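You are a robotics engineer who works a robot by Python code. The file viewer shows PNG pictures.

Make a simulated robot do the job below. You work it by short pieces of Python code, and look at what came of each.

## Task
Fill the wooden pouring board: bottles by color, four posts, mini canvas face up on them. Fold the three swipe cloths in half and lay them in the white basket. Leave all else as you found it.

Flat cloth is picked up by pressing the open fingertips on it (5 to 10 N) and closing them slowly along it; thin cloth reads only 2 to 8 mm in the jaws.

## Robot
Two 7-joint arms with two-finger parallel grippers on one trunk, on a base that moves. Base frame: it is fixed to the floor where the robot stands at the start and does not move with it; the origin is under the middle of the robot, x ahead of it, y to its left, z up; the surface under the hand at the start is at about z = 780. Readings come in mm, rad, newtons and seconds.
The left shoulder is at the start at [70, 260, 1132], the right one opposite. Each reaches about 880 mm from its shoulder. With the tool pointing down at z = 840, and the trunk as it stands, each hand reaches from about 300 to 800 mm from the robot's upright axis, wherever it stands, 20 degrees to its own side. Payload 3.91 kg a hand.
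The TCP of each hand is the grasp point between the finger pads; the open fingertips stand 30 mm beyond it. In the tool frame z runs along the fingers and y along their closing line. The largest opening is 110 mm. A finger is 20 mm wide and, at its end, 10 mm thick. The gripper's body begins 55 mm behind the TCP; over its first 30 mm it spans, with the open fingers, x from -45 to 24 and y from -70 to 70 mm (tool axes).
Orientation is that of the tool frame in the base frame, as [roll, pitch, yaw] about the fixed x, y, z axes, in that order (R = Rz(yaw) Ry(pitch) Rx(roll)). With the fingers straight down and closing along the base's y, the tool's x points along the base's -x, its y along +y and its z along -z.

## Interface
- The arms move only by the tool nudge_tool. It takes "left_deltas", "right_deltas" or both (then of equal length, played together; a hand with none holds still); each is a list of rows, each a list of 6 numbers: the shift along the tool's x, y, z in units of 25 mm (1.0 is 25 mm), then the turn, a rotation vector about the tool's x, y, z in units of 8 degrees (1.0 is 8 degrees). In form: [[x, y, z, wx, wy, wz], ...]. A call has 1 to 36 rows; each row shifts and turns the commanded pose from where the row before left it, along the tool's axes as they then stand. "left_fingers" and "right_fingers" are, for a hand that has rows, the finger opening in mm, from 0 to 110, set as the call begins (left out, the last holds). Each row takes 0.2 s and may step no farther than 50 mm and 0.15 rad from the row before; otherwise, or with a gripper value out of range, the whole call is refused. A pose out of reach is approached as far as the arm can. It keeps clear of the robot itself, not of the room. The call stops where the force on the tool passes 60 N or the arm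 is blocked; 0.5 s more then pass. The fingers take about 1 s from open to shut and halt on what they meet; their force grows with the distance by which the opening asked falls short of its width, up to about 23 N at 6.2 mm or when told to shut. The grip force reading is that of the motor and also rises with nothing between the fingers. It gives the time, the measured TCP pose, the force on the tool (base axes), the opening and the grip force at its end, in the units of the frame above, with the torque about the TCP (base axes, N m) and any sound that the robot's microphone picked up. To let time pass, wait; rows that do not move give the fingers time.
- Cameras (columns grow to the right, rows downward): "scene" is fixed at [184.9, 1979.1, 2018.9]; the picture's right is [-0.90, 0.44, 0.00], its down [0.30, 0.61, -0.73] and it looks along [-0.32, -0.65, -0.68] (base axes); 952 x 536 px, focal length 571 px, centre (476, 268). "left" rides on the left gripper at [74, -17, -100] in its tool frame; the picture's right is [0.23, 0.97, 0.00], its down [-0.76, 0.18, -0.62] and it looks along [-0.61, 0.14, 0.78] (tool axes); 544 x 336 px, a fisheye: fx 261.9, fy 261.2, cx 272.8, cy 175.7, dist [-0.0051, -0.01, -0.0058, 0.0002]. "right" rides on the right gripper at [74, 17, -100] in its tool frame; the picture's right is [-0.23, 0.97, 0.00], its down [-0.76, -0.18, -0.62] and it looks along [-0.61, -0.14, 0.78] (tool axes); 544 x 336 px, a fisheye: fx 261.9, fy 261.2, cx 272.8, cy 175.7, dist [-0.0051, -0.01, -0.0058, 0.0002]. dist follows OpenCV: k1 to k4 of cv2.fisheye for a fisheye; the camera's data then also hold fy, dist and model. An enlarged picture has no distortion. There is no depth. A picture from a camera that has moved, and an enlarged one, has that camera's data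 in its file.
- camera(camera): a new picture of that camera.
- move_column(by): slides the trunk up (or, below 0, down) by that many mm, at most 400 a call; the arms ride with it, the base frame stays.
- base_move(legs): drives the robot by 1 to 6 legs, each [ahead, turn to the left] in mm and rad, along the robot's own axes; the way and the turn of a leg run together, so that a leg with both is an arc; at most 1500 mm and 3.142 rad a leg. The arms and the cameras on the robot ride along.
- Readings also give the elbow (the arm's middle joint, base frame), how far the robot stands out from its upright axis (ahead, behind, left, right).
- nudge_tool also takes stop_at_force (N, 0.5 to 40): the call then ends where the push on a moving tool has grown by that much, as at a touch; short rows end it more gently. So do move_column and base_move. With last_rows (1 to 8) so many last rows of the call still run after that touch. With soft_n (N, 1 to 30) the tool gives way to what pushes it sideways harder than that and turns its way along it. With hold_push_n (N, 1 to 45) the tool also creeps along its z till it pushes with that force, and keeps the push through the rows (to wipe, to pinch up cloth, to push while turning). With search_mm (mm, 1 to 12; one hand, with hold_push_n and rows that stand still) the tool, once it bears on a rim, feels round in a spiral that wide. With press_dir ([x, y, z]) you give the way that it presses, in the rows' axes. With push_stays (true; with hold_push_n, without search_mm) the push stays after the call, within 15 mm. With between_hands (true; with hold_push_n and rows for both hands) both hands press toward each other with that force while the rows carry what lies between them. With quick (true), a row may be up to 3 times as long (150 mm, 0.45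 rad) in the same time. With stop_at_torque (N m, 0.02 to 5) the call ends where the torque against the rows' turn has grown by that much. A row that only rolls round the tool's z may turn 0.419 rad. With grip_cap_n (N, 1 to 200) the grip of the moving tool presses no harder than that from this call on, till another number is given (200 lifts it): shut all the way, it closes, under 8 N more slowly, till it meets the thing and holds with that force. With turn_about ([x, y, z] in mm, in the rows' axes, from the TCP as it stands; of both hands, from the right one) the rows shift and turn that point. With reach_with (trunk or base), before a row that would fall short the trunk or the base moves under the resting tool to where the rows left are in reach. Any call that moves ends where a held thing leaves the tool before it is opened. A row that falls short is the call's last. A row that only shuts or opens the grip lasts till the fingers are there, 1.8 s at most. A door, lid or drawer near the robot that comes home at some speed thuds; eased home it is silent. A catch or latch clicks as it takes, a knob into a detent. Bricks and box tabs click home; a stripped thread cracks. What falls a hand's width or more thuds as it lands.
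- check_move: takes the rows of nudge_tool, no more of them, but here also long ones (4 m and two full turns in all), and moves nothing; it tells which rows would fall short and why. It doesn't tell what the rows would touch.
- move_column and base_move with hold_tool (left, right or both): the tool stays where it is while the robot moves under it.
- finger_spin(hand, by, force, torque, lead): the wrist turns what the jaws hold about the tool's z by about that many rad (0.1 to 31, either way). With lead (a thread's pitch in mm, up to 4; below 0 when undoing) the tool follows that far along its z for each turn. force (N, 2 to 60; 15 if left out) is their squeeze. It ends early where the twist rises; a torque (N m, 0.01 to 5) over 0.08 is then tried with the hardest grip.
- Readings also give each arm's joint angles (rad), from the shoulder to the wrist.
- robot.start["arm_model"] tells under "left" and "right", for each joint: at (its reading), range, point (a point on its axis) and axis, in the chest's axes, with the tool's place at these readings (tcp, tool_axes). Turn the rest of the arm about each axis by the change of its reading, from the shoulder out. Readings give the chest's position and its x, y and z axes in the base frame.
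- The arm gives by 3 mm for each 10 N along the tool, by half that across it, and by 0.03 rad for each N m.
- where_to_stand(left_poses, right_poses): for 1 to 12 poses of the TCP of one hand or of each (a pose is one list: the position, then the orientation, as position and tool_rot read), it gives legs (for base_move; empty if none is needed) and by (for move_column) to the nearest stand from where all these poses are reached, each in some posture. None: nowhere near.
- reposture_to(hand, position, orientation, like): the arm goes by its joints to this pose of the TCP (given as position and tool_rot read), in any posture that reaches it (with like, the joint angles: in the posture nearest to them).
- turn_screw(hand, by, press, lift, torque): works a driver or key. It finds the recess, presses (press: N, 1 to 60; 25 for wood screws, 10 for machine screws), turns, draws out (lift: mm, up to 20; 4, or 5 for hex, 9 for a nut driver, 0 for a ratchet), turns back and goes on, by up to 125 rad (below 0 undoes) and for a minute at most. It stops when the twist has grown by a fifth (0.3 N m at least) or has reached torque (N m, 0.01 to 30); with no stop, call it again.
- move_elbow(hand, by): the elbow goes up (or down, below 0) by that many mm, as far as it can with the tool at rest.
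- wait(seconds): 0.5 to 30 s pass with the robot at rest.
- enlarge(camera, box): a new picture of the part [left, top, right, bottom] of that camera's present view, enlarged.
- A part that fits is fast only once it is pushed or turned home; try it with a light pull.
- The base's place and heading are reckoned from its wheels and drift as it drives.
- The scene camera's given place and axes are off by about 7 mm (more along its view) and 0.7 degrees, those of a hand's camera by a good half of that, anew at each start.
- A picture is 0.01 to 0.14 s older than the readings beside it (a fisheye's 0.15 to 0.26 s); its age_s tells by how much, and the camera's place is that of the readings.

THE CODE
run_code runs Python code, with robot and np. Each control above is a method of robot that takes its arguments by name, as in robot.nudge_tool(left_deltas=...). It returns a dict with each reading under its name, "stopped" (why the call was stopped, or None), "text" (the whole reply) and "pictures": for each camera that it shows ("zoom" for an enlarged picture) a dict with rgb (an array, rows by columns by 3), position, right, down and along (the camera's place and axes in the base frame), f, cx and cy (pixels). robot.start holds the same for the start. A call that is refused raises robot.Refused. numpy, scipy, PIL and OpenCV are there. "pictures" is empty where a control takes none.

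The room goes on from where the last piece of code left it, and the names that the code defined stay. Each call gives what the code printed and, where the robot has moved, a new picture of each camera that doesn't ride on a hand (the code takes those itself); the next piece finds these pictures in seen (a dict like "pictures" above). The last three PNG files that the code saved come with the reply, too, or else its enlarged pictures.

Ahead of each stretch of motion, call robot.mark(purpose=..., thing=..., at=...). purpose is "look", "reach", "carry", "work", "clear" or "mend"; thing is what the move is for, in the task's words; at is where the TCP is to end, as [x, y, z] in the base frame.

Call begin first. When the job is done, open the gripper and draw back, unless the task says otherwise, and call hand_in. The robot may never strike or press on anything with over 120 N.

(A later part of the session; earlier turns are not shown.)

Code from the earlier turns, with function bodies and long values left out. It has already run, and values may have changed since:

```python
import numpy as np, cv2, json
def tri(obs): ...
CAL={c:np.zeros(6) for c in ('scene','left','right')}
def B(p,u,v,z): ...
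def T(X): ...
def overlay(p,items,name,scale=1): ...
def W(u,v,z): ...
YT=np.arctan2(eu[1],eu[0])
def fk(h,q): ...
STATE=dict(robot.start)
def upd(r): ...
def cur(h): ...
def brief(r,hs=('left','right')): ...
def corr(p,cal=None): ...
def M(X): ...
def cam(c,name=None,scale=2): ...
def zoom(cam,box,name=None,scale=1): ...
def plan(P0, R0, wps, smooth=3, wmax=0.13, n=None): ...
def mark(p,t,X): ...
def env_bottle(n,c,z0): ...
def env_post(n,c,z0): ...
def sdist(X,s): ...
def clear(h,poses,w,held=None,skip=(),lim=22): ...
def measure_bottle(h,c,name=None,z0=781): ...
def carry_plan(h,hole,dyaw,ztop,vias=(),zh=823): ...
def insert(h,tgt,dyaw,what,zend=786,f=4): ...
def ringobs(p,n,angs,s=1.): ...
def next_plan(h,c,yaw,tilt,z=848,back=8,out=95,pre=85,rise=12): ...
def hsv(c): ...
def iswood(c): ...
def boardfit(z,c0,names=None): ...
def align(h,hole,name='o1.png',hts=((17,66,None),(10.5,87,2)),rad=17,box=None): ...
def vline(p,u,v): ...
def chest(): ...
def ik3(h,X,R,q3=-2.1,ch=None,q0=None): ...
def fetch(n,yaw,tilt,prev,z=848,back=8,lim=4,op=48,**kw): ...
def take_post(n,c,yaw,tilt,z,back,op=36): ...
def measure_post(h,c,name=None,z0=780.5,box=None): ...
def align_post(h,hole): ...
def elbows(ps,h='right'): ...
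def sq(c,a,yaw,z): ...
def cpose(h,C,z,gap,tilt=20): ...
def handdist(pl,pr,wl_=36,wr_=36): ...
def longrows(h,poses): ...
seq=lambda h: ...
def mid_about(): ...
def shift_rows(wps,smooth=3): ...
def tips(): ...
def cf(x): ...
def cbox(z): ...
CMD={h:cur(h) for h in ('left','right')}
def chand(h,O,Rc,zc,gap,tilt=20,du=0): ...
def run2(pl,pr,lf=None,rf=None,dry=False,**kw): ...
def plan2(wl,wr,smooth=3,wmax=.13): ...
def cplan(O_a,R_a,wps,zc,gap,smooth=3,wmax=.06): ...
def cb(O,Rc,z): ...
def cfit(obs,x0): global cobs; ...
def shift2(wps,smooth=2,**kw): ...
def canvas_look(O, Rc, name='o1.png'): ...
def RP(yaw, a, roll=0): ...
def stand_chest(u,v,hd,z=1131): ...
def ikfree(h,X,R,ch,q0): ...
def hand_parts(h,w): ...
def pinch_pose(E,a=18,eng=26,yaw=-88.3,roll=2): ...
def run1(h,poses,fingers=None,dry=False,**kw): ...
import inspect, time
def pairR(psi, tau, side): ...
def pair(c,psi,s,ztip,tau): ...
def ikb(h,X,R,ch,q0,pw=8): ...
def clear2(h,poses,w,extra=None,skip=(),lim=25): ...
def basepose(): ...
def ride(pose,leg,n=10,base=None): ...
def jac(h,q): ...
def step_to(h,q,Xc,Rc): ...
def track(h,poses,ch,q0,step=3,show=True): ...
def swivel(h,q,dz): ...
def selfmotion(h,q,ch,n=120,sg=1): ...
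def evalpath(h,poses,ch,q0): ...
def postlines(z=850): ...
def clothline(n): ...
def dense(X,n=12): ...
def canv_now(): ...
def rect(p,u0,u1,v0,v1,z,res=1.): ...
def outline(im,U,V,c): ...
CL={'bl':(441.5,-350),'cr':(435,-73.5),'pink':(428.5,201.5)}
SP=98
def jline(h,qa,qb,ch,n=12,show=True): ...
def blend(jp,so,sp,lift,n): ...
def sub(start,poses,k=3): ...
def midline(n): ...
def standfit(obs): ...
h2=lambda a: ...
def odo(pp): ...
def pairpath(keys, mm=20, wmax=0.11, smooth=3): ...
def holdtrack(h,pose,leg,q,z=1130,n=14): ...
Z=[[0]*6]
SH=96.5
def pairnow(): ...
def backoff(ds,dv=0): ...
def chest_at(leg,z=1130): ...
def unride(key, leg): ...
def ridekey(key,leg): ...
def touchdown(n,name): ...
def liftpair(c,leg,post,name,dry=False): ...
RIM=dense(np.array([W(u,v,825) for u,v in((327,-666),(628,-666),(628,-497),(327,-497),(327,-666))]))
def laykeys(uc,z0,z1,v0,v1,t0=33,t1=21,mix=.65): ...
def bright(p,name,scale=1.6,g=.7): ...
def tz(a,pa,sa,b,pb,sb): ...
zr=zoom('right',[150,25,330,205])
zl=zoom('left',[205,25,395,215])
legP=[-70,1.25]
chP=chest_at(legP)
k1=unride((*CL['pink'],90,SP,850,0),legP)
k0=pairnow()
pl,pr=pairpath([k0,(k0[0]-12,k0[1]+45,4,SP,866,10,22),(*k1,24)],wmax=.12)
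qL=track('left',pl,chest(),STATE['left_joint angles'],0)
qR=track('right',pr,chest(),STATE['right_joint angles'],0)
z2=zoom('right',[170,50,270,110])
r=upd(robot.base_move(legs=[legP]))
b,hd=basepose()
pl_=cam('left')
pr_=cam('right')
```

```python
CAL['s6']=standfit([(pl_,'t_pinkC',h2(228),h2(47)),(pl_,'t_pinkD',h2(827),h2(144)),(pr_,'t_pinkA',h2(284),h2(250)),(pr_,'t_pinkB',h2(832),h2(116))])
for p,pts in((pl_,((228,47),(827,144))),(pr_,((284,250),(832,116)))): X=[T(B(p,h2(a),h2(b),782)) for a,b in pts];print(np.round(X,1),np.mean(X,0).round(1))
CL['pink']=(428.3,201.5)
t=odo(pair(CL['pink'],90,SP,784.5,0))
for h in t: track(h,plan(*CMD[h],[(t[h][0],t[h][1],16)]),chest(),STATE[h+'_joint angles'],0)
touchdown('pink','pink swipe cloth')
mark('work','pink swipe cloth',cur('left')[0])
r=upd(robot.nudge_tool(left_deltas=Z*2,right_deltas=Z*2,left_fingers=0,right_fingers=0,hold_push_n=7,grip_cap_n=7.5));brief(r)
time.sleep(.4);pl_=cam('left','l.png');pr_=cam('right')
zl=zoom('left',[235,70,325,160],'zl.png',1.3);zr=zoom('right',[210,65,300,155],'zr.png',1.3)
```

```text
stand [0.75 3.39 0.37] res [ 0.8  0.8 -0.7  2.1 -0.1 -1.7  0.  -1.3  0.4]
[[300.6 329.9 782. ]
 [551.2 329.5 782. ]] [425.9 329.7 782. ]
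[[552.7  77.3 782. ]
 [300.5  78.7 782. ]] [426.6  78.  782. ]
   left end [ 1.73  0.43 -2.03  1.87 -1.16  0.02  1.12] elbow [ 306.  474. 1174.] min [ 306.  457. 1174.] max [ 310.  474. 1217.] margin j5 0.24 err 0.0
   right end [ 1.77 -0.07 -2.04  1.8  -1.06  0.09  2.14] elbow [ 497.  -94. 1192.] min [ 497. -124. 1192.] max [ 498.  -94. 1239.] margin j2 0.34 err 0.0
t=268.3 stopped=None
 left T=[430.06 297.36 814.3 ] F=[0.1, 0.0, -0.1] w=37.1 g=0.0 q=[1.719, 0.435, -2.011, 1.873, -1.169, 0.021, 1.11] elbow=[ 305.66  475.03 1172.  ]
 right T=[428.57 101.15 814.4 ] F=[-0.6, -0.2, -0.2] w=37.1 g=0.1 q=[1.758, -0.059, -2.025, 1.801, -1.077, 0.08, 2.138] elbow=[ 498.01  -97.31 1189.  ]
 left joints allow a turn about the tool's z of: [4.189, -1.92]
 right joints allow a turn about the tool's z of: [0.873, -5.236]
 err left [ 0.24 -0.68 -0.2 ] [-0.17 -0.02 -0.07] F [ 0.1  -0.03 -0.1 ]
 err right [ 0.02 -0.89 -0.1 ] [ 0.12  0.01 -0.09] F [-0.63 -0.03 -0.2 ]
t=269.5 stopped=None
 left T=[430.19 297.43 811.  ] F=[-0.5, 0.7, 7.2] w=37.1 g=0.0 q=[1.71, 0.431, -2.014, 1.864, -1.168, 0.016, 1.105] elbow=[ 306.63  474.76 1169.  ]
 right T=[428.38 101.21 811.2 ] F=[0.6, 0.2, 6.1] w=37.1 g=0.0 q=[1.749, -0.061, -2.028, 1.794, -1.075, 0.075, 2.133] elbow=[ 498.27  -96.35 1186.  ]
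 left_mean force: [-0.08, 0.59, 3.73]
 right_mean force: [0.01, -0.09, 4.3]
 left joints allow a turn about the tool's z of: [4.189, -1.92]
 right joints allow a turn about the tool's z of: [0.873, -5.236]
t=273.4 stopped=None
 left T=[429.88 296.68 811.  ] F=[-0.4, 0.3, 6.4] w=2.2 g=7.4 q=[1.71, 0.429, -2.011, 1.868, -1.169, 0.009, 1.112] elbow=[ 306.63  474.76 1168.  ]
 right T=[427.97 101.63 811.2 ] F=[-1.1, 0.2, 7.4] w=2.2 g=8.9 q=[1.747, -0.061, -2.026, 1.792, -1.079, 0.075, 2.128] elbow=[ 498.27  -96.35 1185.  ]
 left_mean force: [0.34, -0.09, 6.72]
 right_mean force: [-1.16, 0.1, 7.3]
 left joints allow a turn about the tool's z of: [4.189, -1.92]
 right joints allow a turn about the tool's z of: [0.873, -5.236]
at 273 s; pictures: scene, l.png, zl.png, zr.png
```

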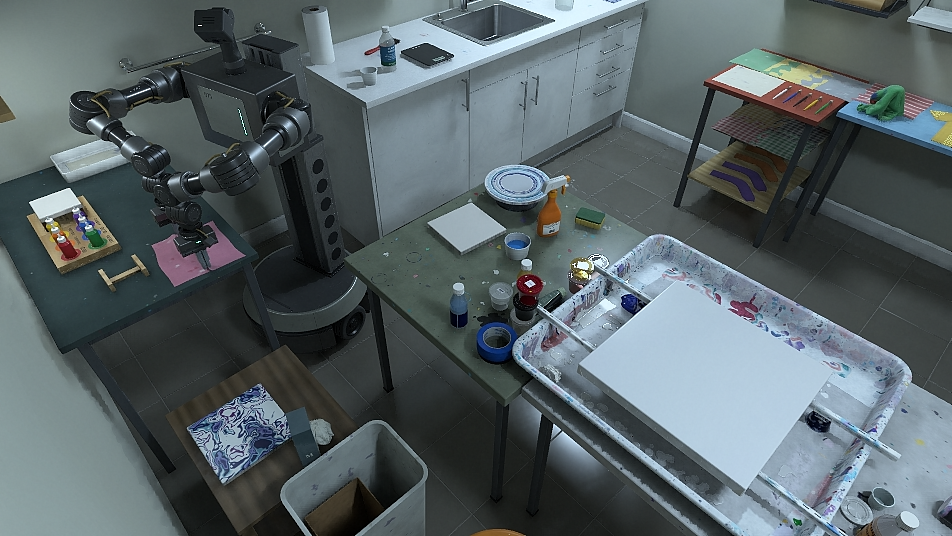

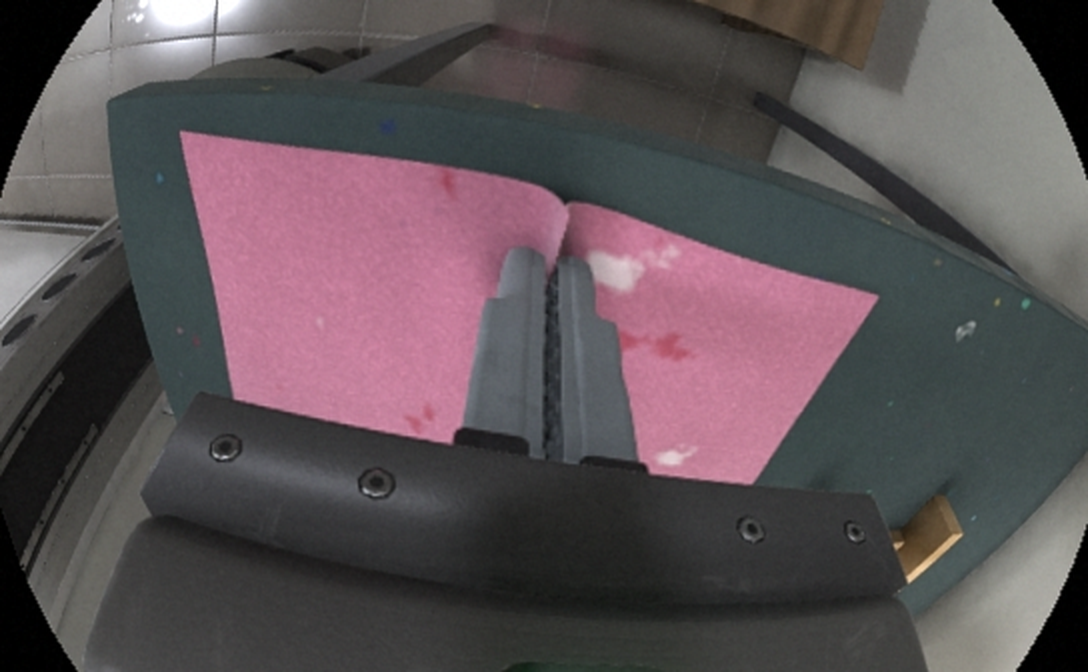

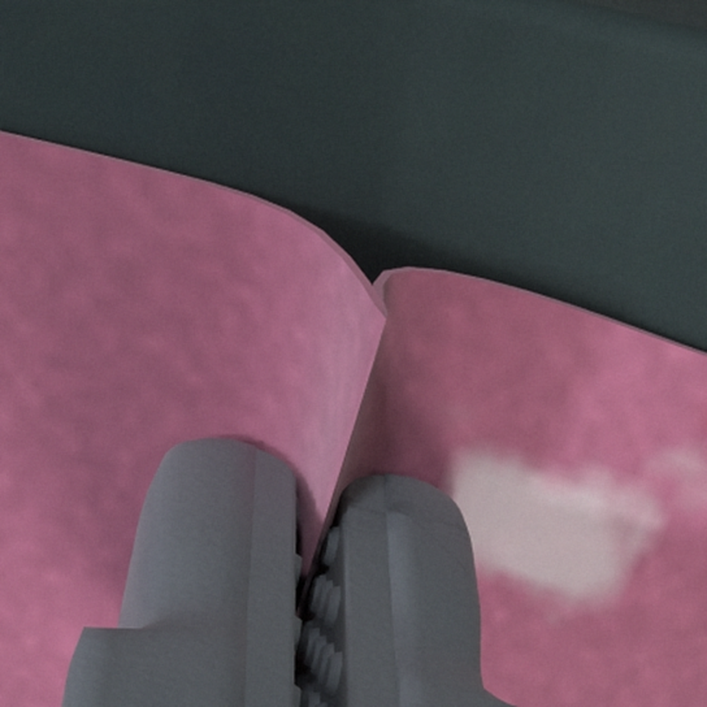

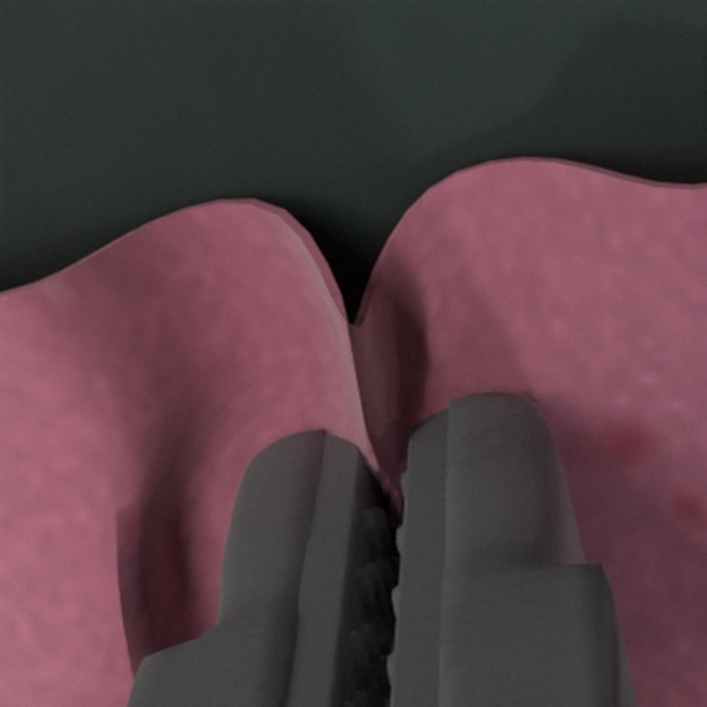

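```python
legR=[70,-1.24];post=(412,-372,18,SH,958,8)
r=liftpair(CL['pink'],legR,post,'pink swipe cloth')
time.sleep(.9);pl_=cam('left','l.png');pr_=cam('right','r.png');zs=zoom('scene',[120,185,260,290],'zs.png',1.3)
```

```text
[428.1 200.7  89.8  97.5 777.9   0. ] [429.  188.2  89.   96.5 958.    8. ]
   left end [ 2.05  0.49 -1.84  2.06 -1.3   0.23  1.25] elbow [ 260.  480. 1287.] min [ 260.  474. 1167.] max [ 306.  480. 1287.] margin j5 0.17 err 0.0
   right end [ 2.12 -0.01 -1.8   1.97 -1.23  0.31  2.29] elbow [ 458. -126. 1324.] min [ 458. -126. 1183.] max [ 498.  -96. 1324.] margin j5 0.23 err 0.0
left elbow ride [array([ 260.,  480., 1287.]), array([ 465.,  340., 1287.]), array([ 597.,  129., 1287.]), array([ 633., -117., 1287.])]
right elbow ride [array([ 458., -126., 1324.]), array([ 403., -295., 1324.]), array([ 285., -427., 1324.]), array([ 124., -501., 1324.])]
   left end [ 1.8   0.09 -1.98  0.92 -0.86  0.27  0.38] elbow [ 548. -249. 1206.] min [ 548. -249. 1206.] max [ 629. -118. 1285.] margin j5 0.17 err 0.0
   right end [ 2.01 -0.09 -2.19  1.37 -1.27  0.09  2.03] elbow [ 155. -502. 1274.] min [ 121. -502. 1274.] max [ 155. -490. 1323.] margin j5 0.16 err 0.0
t=277.4 stopped=None
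 left T=[428.61 284.9  987.2 ] F=[0.3, -0.7, -0.4] w=2.0 g=23.0 q=[2.084, 0.482, -1.887, 2.056, -1.251, 0.243, 1.25] elbow=[ 258.66  477.56 1295.  ]
 right T=[423.39  90.23 987.9 ] F=[-0.7, 0.3, -0.1] w=2.0 g=22.9 q=[2.145, -0.016, -1.829, 1.974, -1.197, 0.323, 2.307] elbow=[ 454.2  -124.69 1331.  ]
 left joints allow a turn about the tool's z of: [4.189, -1.745]
 right joints allow a turn about the tool's z of: [0.698, -5.411]
 err left [ 0.8   1.54 -0.51] [-0.21  0.36 -0.03] F [ 0.1  -0.75 -0.4 ]
 err right [ 0.05 -0.17  0.19] [-0.11 -0.03 -0.51] F [-0.6   0.47 -0.1 ]
at 278 s; pictures: scene, l.png, r.png, zs.png
```

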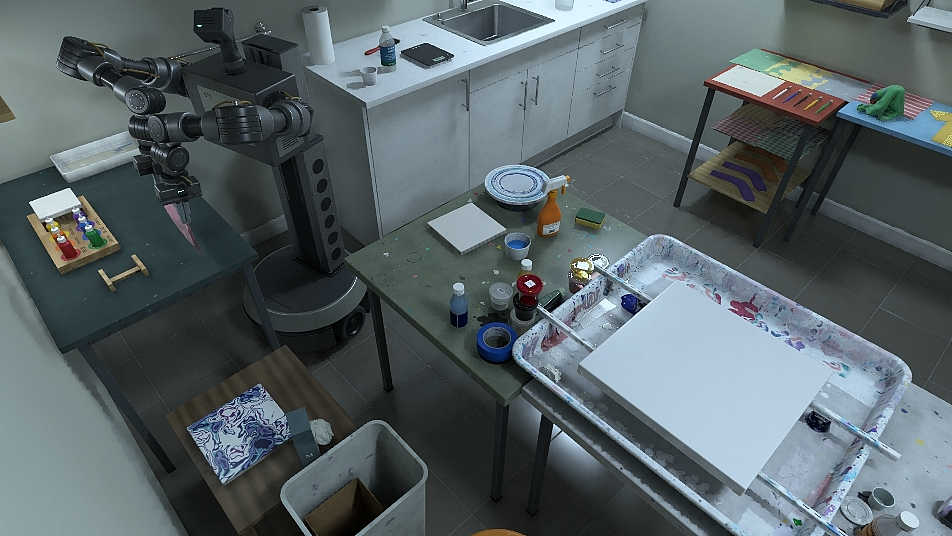

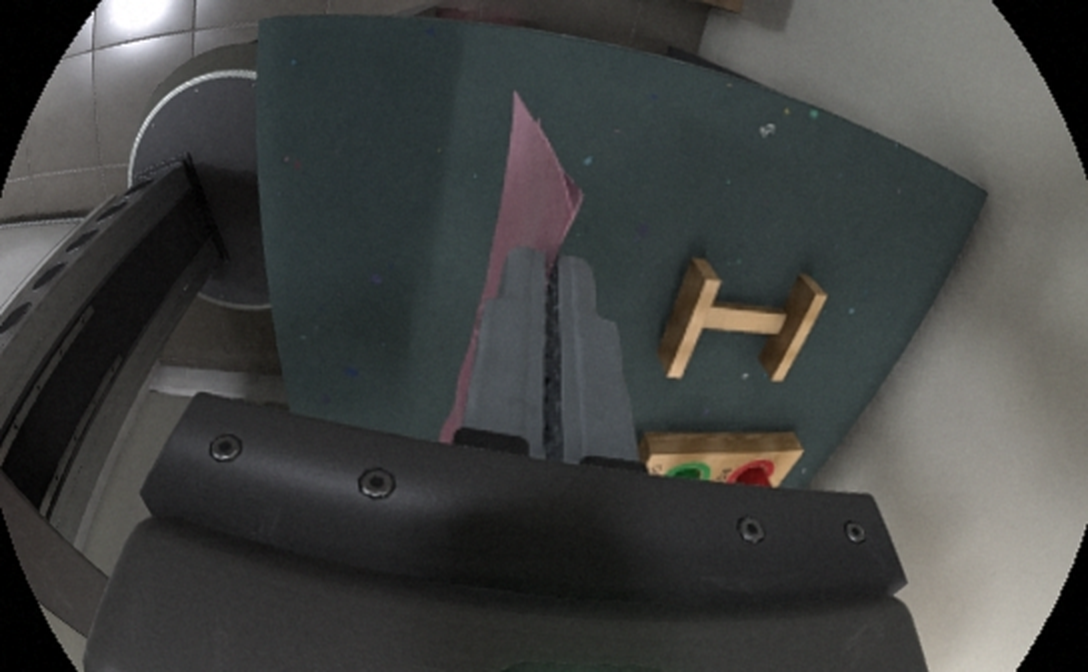

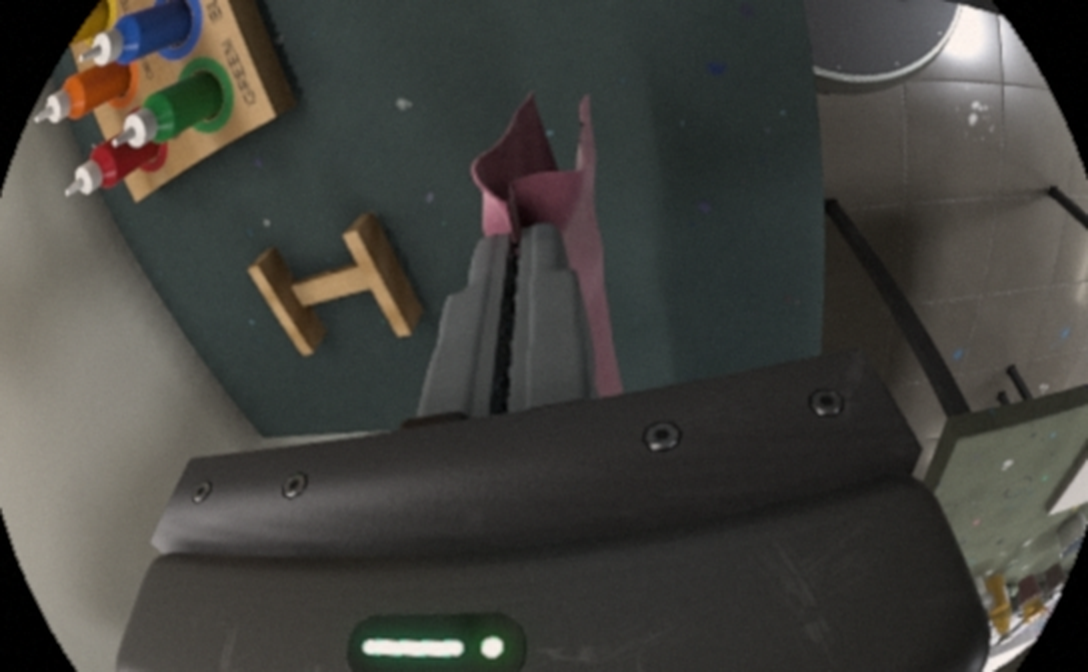

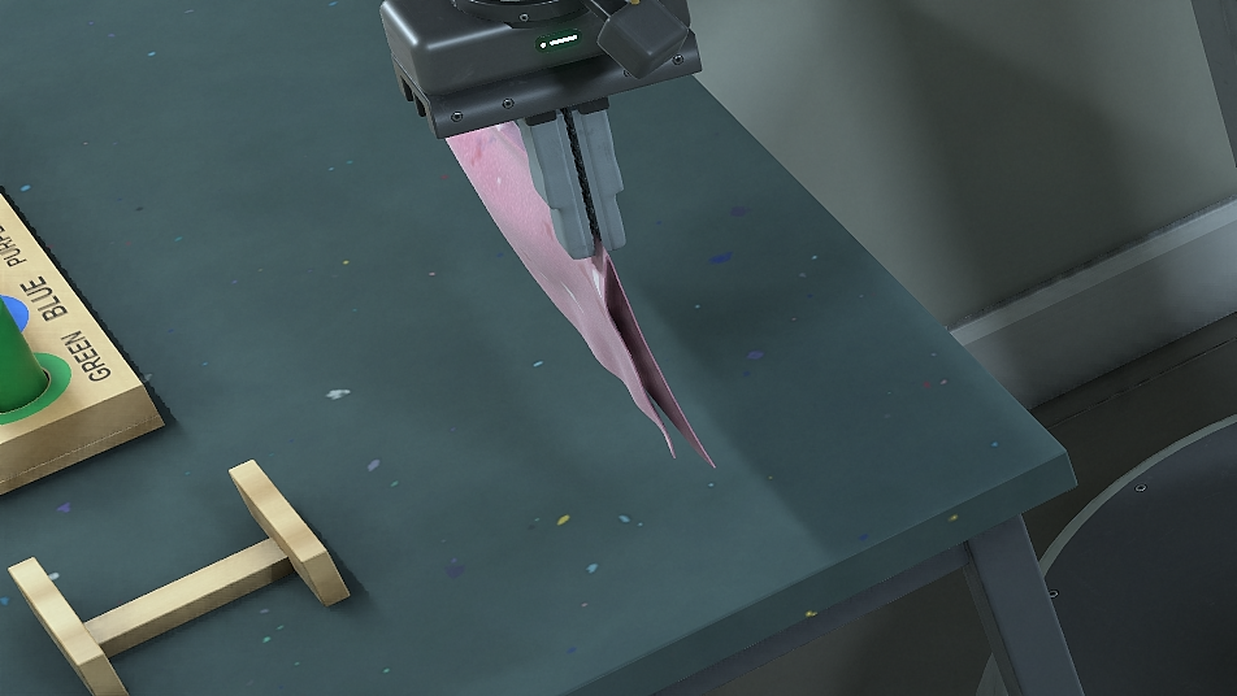

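```python
mark('carry','pink swipe cloth',ride(cur('left'),legR,1)[0][-1][0])
r=upd(robot.base_move(legs=[legR]));brief(r);b,hd=basepose();print(T(b),np.degrees(hd-YT))
CAL['s7']=CAL['s5'].copy();STAND='s7'
for h in CMD: CMD[h]=cur(h)
time.sleep(.6);pl_=cam('left');pr_=cam('right')
overlay(pl_,[RIM]+postlines(810.7),'l.png',2);overlay(pr_,[RIM],'r.png',2)
```

```text
t=281.6 stopped=None
 left T=[ 502.82 -336.62  986.9 ] F=[-0.8, -1.1, -0.2] w=2.0 g=23.2 q=[2.082, 0.483, -1.887, 2.056, -1.251, 0.243, 1.25] elbow=[ 629.63 -112.7  1295.  ]
 right T=[ 316.71 -395.45  987.8 ] F=[0.6, 0.9, 0.2] w=2.0 g=22.7 q=[2.145, -0.016, -1.829, 1.976, -1.197, 0.321, 2.306] elbow=[ 122.57 -494.08 1331.  ]
[ 74.35 -48.72   0.  ] -54.02577805124471
at 282 s; pictures: scene, l.png, r.png
```

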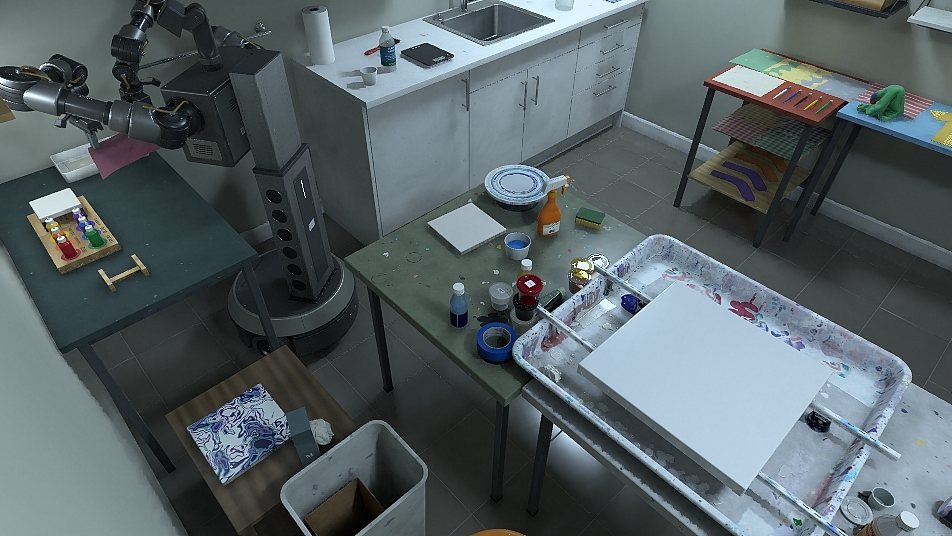

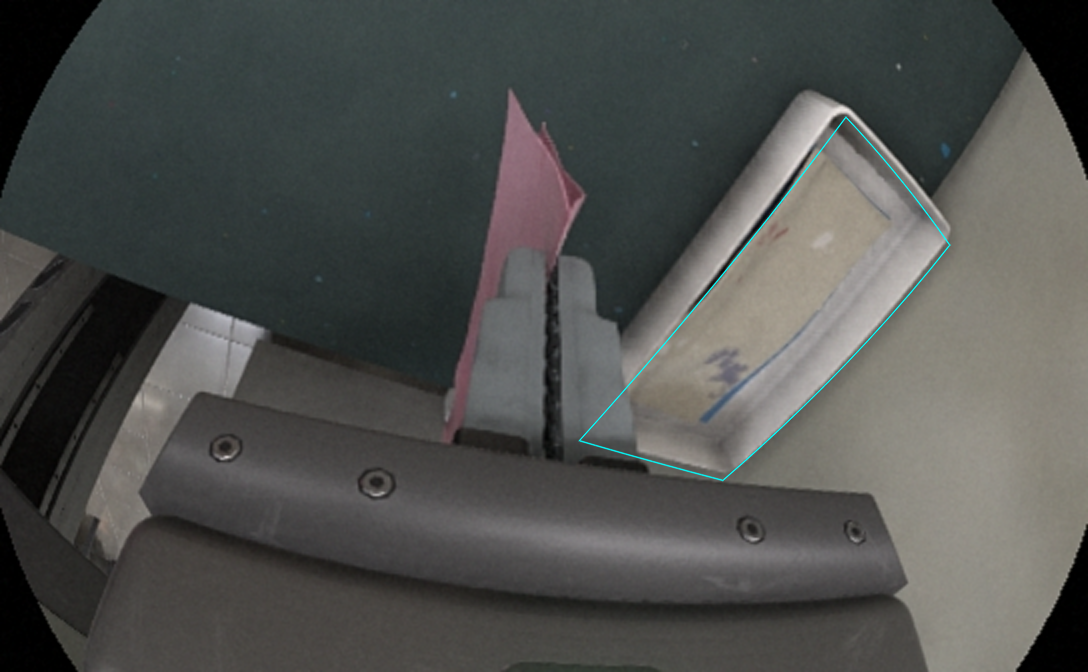

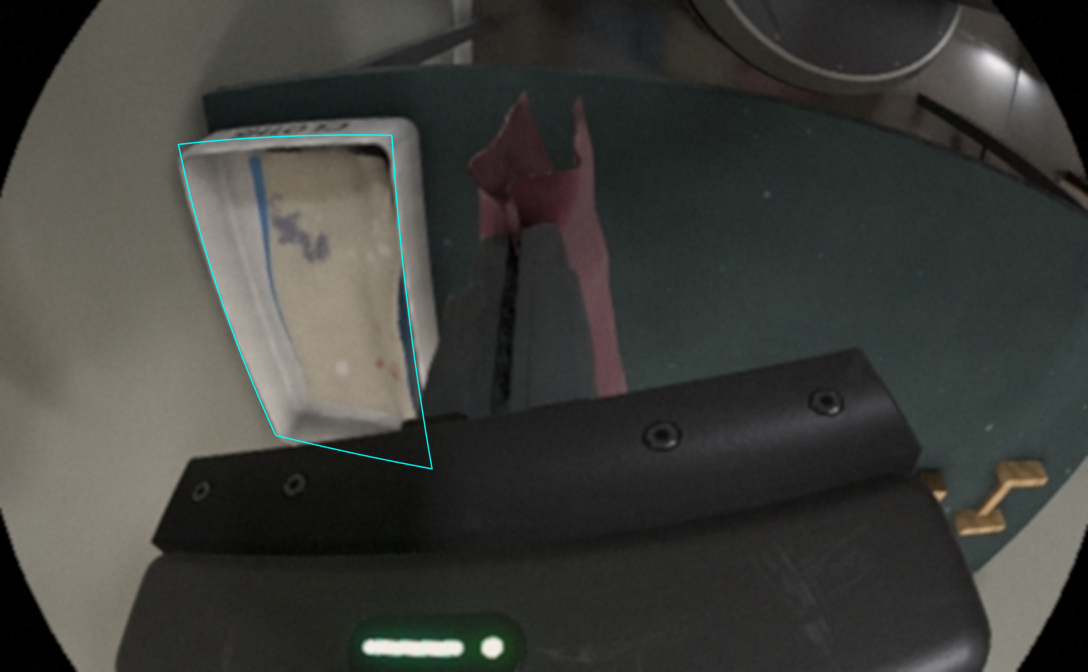

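```python
CAL['s7']=standfit([(pl_,W(626.1,-496,826),h2(840),h2(111)),(pl_,W(630.8,-661.8,823),h2(947),h2(231)),(pr_,W(328.2,-500.7,827),h2(389),h2(142))])
k0=pairnow();print(np.round(k0,1))
pl,pr=pairpath([k0,(470,-530,4,SH,964,24,20),(474.5,-596,0,SH,960,30,18),(474.5,-622,0,SH,934,30,12)])
track('left',pl,chest(),STATE['left_joint angles'],0);track('right',pr,chest(),STATE['right_joint angles'],0)
mark('carry','pink swipe cloth',odo(pair((474.5,-536),0,SH,812,21))['left'][0])
r=run2(pl,pr)
time.sleep(.9);pl_=cam('left');pr_=cam('right')
overlay(pl_,[RIM],'l.png',2);overlay(pr_,[RIM],'r.png',2);zs=zoom('scene',[35,90,175,195],'zs.png',1.3)
```

```text
stand [ 5.23 -7.42 -0.83] res [-0.1 -0.7 -0.6  1.1  0.7 -0.4 -1.1]
[ 411.4 -374.6   16.8   97.6  957.6    7.5]
   left end [ 1.83  0.16 -2.    1.06 -0.85  0.22  0.44] elbow [ 570. -229. 1218.] min [ 570. -229. 1218.] max [ 629. -115. 1295.] margin j5 0.22 err 0.0
   right end [ 2.04 -0.13 -2.21  1.4  -1.23  0.12  2.07] elbow [ 163. -488. 1284.] min [ 122. -496. 1284.] max [ 163. -475. 1330.] margin j5 0.19 err 0.0
t=286.3 stopped=None
 left T=[ 574.66 -599.63  960.6 ] F=[-0.1, -0.9, -0.2] w=2.0 g=23.7 q=[1.84, 0.159, -2.011, 1.063, -0.84, 0.234, 0.45] elbow=[ 568.48 -229.69 1220.  ]
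 right T=[ 381.09 -602.9   960.3 ] F=[-0.1, 0.1, 0.3] w=2.0 g=23.3 q=[2.058, -0.131, -2.238, 1.408, -1.201, 0.141, 2.08] elbow=[ 163.55 -484.59 1289.  ]
 left joints allow a turn about the tool's z of: [3.84, -3.316]
 right joints allow a turn about the tool's z of: [1.047, -5.236]
 err left [0.75 0.34 0.62] [0.19 0.17 0.04] F [-0.33 -0.84 -0.2 ]
 err right [ 0.16 -0.14  0.32] [ 0.23 -0.17 -0.1 ] F [-0.07  0.12  0.3 ]
at 287 s; pictures: scene, l.png, r.png, zs.png
```

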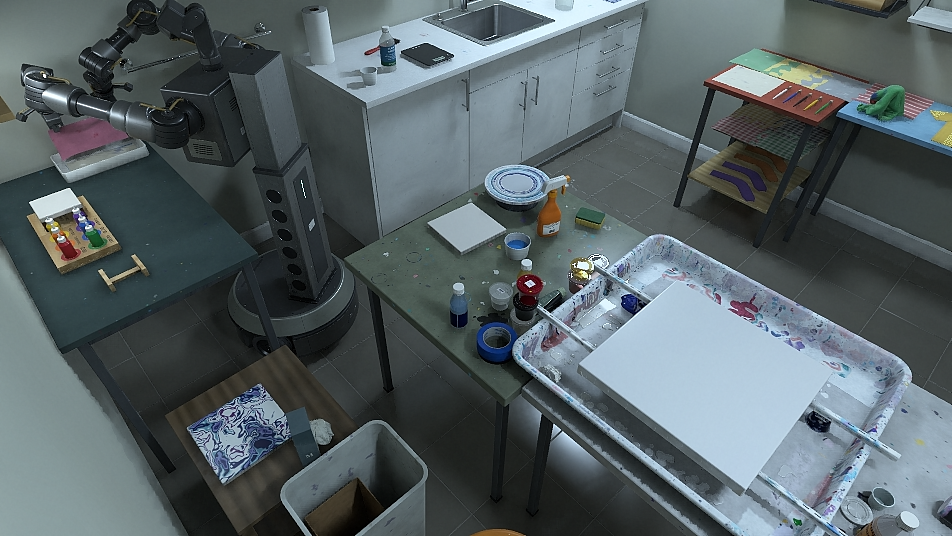

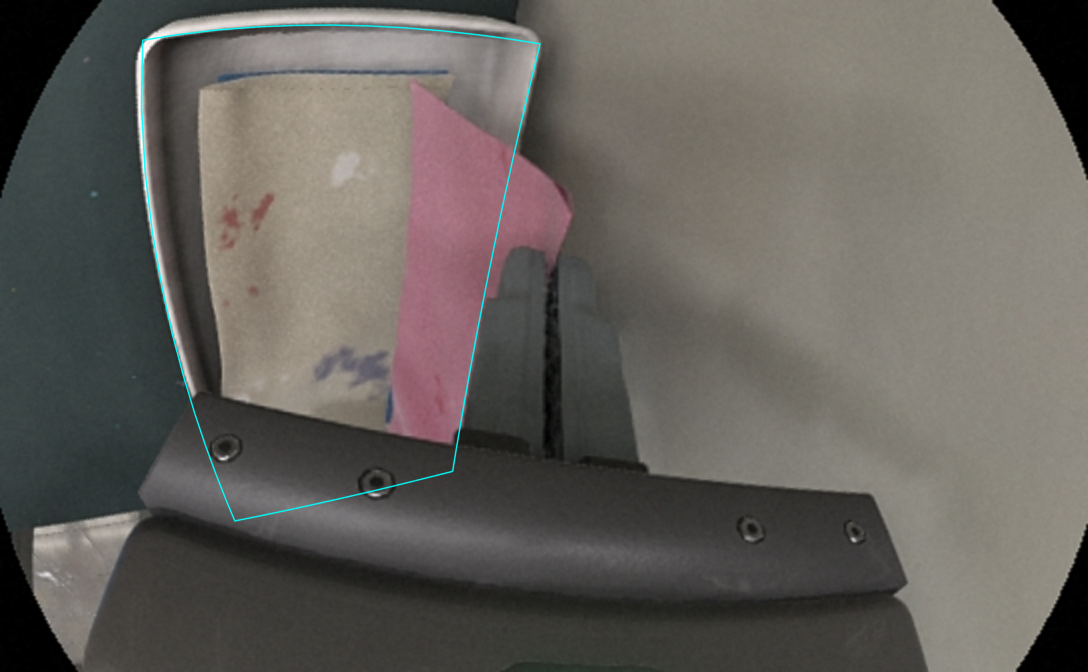

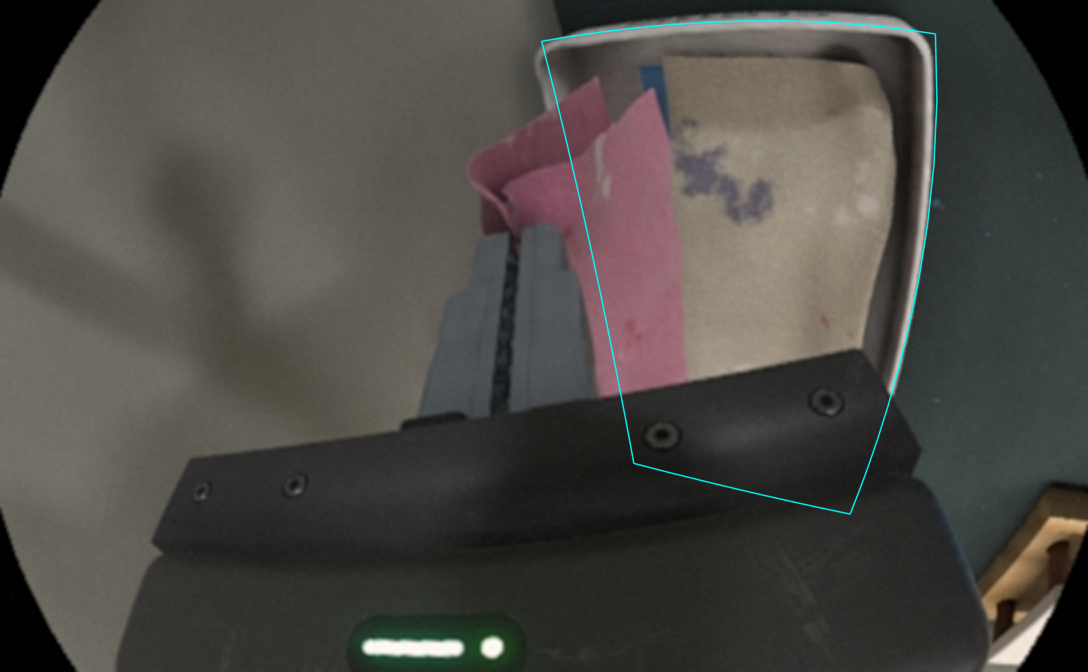

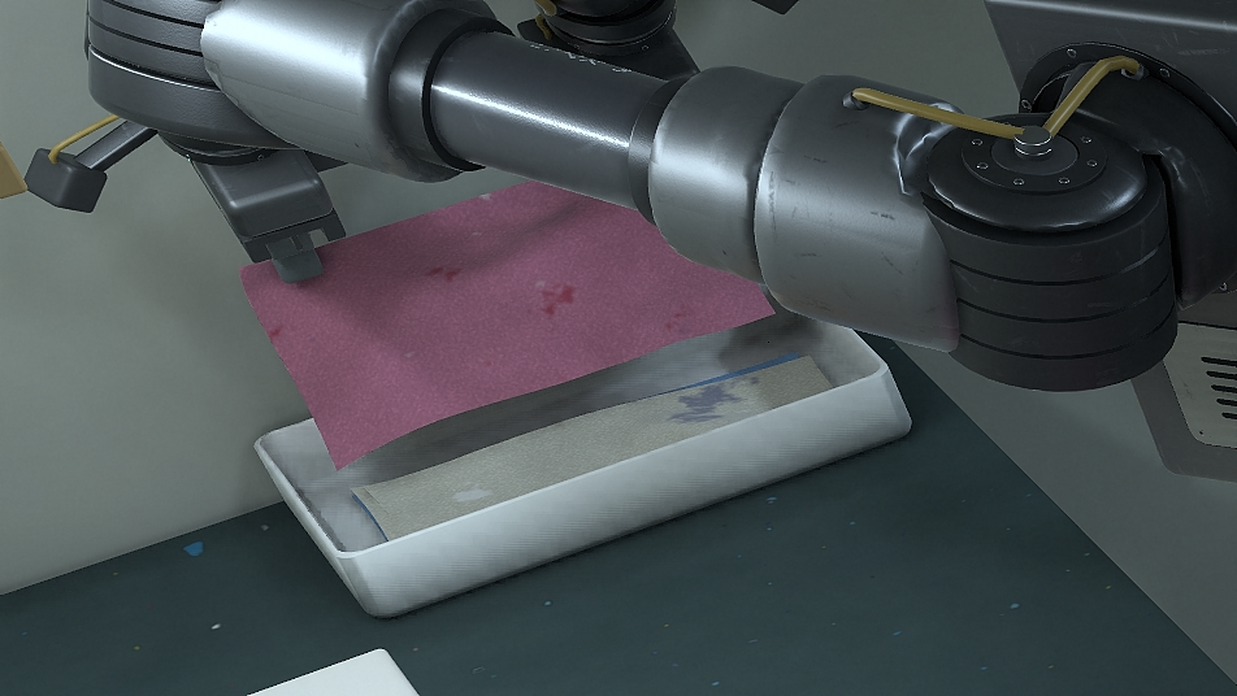

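```python
for p,a,b in ((pl_,(413,81),(337,471)),(pr_,(652,88),(775,314))):
    X,e=tri([(corr(p),h2(a[0]),h2(a[1])),(corr(zs),b[0]/1.3,b[1]/1.3)]);print(T(X).round(1),e)
print(T(B(pr_,h2(597),h2(76),822)).round())
k0=pairnow()
pl,pr=pairpath([k0,(474.5,-629,0,SH,922,31,7),(474.5,-655,0,SH,918,33,8),(474.5,-655,0,SH,914,33,3)]+laykeys(474.5,907,811,-654,-536,33,23),smooth=2)
track('left',pl,chest(),STATE['left_joint angles'],0);track('right',pr,chest(),STATE['right_joint angles'],0)
clear2('right',pr,4,lim=25);clear2('right',pr[-1:]*2,13,lim=25)
mark('carry','pink swipe cloth',pl[-1][0])
r=run2(pl,pr)
time.sleep(.6);pl_=cam('left');pr_=cam('right')
zr=zoom('right',[145,45,345,225]);bright(zr,'zr.png');zl=zoom('left',[200,45,410,235]);bright(zl,'zl.png');zs=zoom('scene',[45,120,160,190],'zs.png',1.3)
```

```text
[ 603.4 -613.4  816.1] [0.4, 0.4]
[ 355.2 -617.9  823.5] [0.1, 0.1]
[ 348. -644.  822.]
   left end [ 1.71  0.3  -2.06  1.35 -0.8   0.03  0.5 ] elbow [ 613. -197. 1168.] min [ 553. -250. 1168.] max [ 617. -191. 1217.] margin j2 0.49 err 0.0
   right end [ 1.85 -0.2  -2.22  1.49 -1.15  0.02  2.28] elbow [ 196. -485. 1215.] min [ 165. -492. 1215.] max [ 196. -478. 1286.] margin j2 0.19 err 0.0
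 clear right {('finger', 'sidewall'): (11.1, 6), ('body', 'sidewall'): (20.3, 6), ('finger', 'basket'): (9.2, 23)}
 clear right {('finger', 'table'): (23.6, 1), ('finger', 'basket'): (4.8, 1)}
t=292.3 stopped=None
 left T=[ 573.19 -516.99  839.2 ] F=[-0.4, -0.7, 0.2] w=2.0 g=23.0 q=[1.707, 0.304, -2.054, 1.354, -0.806, 0.03, 0.499] elbow=[ 613.61 -197.49 1168.  ]
 right T=[ 379.66 -519.34  838.2 ] F=[-0.1, 0.4, 0.0] w=2.0 g=23.4 q=[1.84, -0.192, -2.203, 1.497, -1.168, 0.007, 2.276] elbow=[ 193.9  -487.73 1212.  ]
 left joints allow a turn about the tool's z of: [3.665, -2.793]
 right joints allow a turn about the tool's z of: [0.698, -5.411]
 err left [0.47 0.26 0.58] [ 0.07 -0.28  0.04] F [-0.57 -0.57  0.2 ]
 err right [-0.08  0.7  -0.42] [ 0.17 -0.19  0.24] F [0.01 0.41 0.  ]
at 292 s; pictures: scene, zr.png, zl.png, zs.png
```

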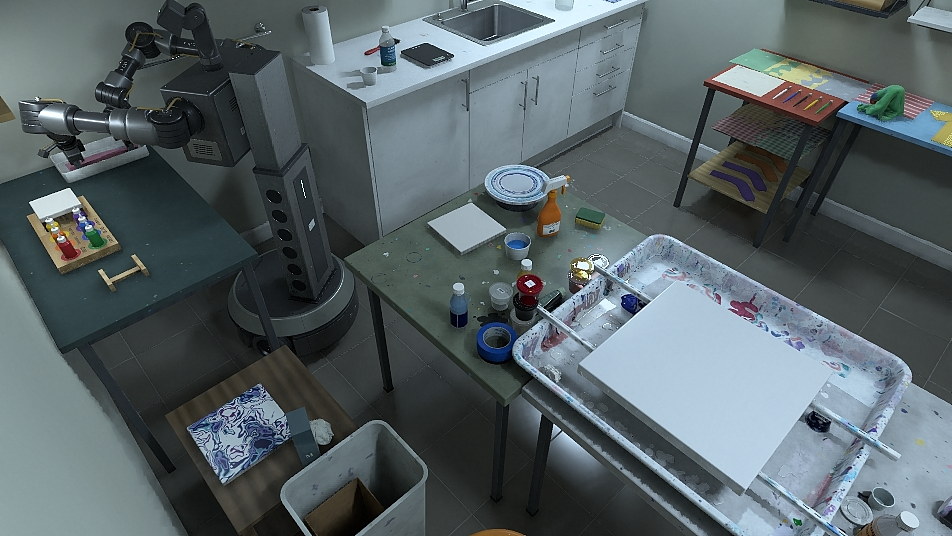

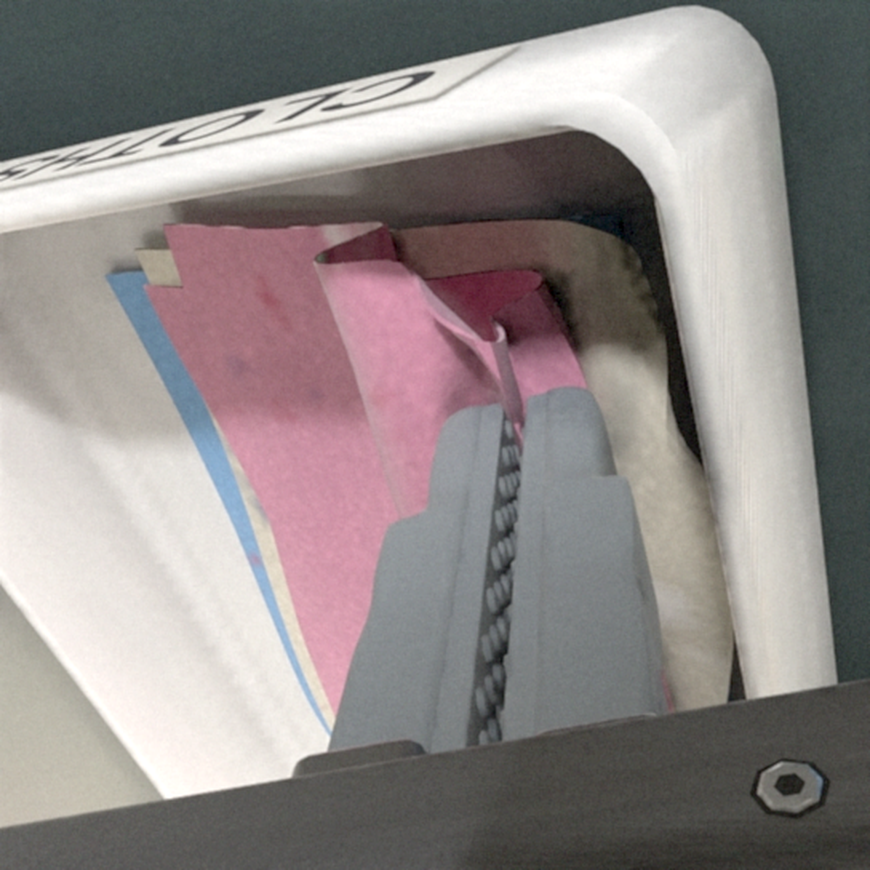

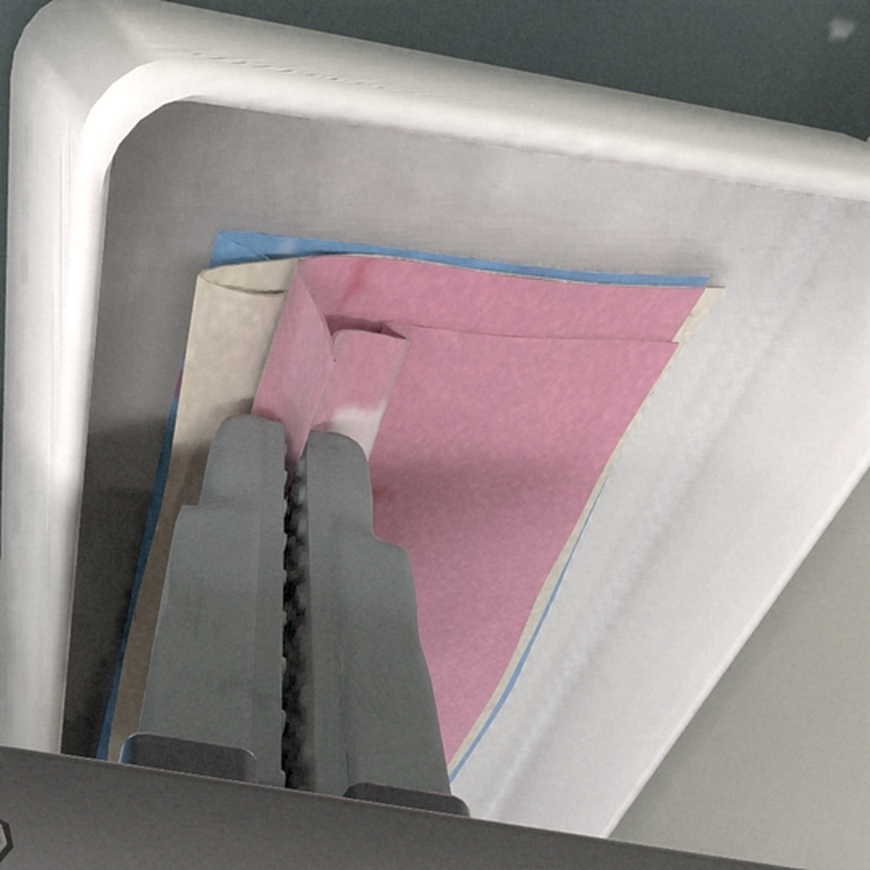

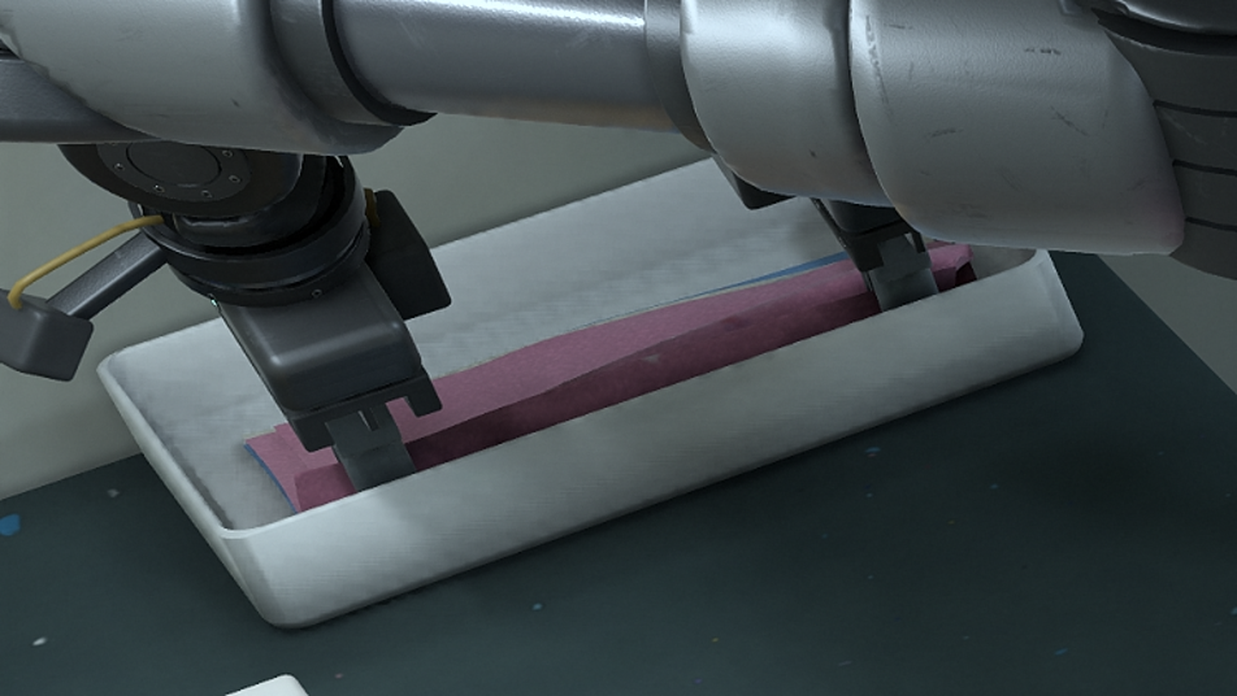

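```python
def bz(p,pt,z,s=1.6): return T(B(p,pt[0]/s,pt[1]/s,z)).round()
for nm,pt,z in (('low free',(703,289),793),('low bend',(300,260),800),('crease',(331,365),822),('top a',(337,333),808),('Z nose',(408,338),806),('Z in',(383,327),799),('top free',(678,343),796),('cream crease',(197,275),803),('cream free',(724,288),791)): print('L',nm,bz(zl,pt,z))
for nm,pt,z in (('low free',(145,286),793),('top free',(165,224),796),('Z in',(385,224),799),('Z nose',(315,262),812),('top',(415,272),815),('crease',(500,325),822),('low bend',(540,272),806),('cream free',(136,249),791)): print('R',nm,bz(zr,pt,z))
tz((331,365),zl,1.6,(296,472),zs,1.3);tz((678,343),zl,1.6,(275,426),zs,1.3);tz((703,289),zl,1.6,(247,440),zs,1.3)
z2=zoom('right',[195,85,285,145]);bright(z2,'z2.png',1.8,.6);z3=zoom('left',[250,75,340,135]);bright(z3,'z3.png',1.8,.6)
```

```text
L low free [ 603. -632.  793.]
L low bend [ 603. -536.  800.]
L crease [ 597. -533.  822.]
L top a [ 595. -541.  808.]
L Z nose [ 594. -556.  806.]
L Z in [ 593. -555.  799.]
L top free [ 592. -629.  796.]
L cream crease [ 601. -519.  803.]
L cream free [ 603. -641.  791.]
R low free [ 352. -619.  793.]
R top free [ 341. -603.  796.]
R Z in [ 344. -556.  799.]
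R Z nose [ 344. -561.  812.]
R top [ 346. -542.  815.]
R crease [ 351. -527.  822.]
R low bend [ 351. -528.  806.]
R cream free [ 346. -619.  791.]
[ 595.6 -534.2  821.3] [0.6, 0.6]
[ 589.7 -636.2  790.8] [0.4, 0.4]
[ 600.5 -639.6  787.2] [0.4, 0.4]
at 292 s; pictures: z2.png, z3.png
```

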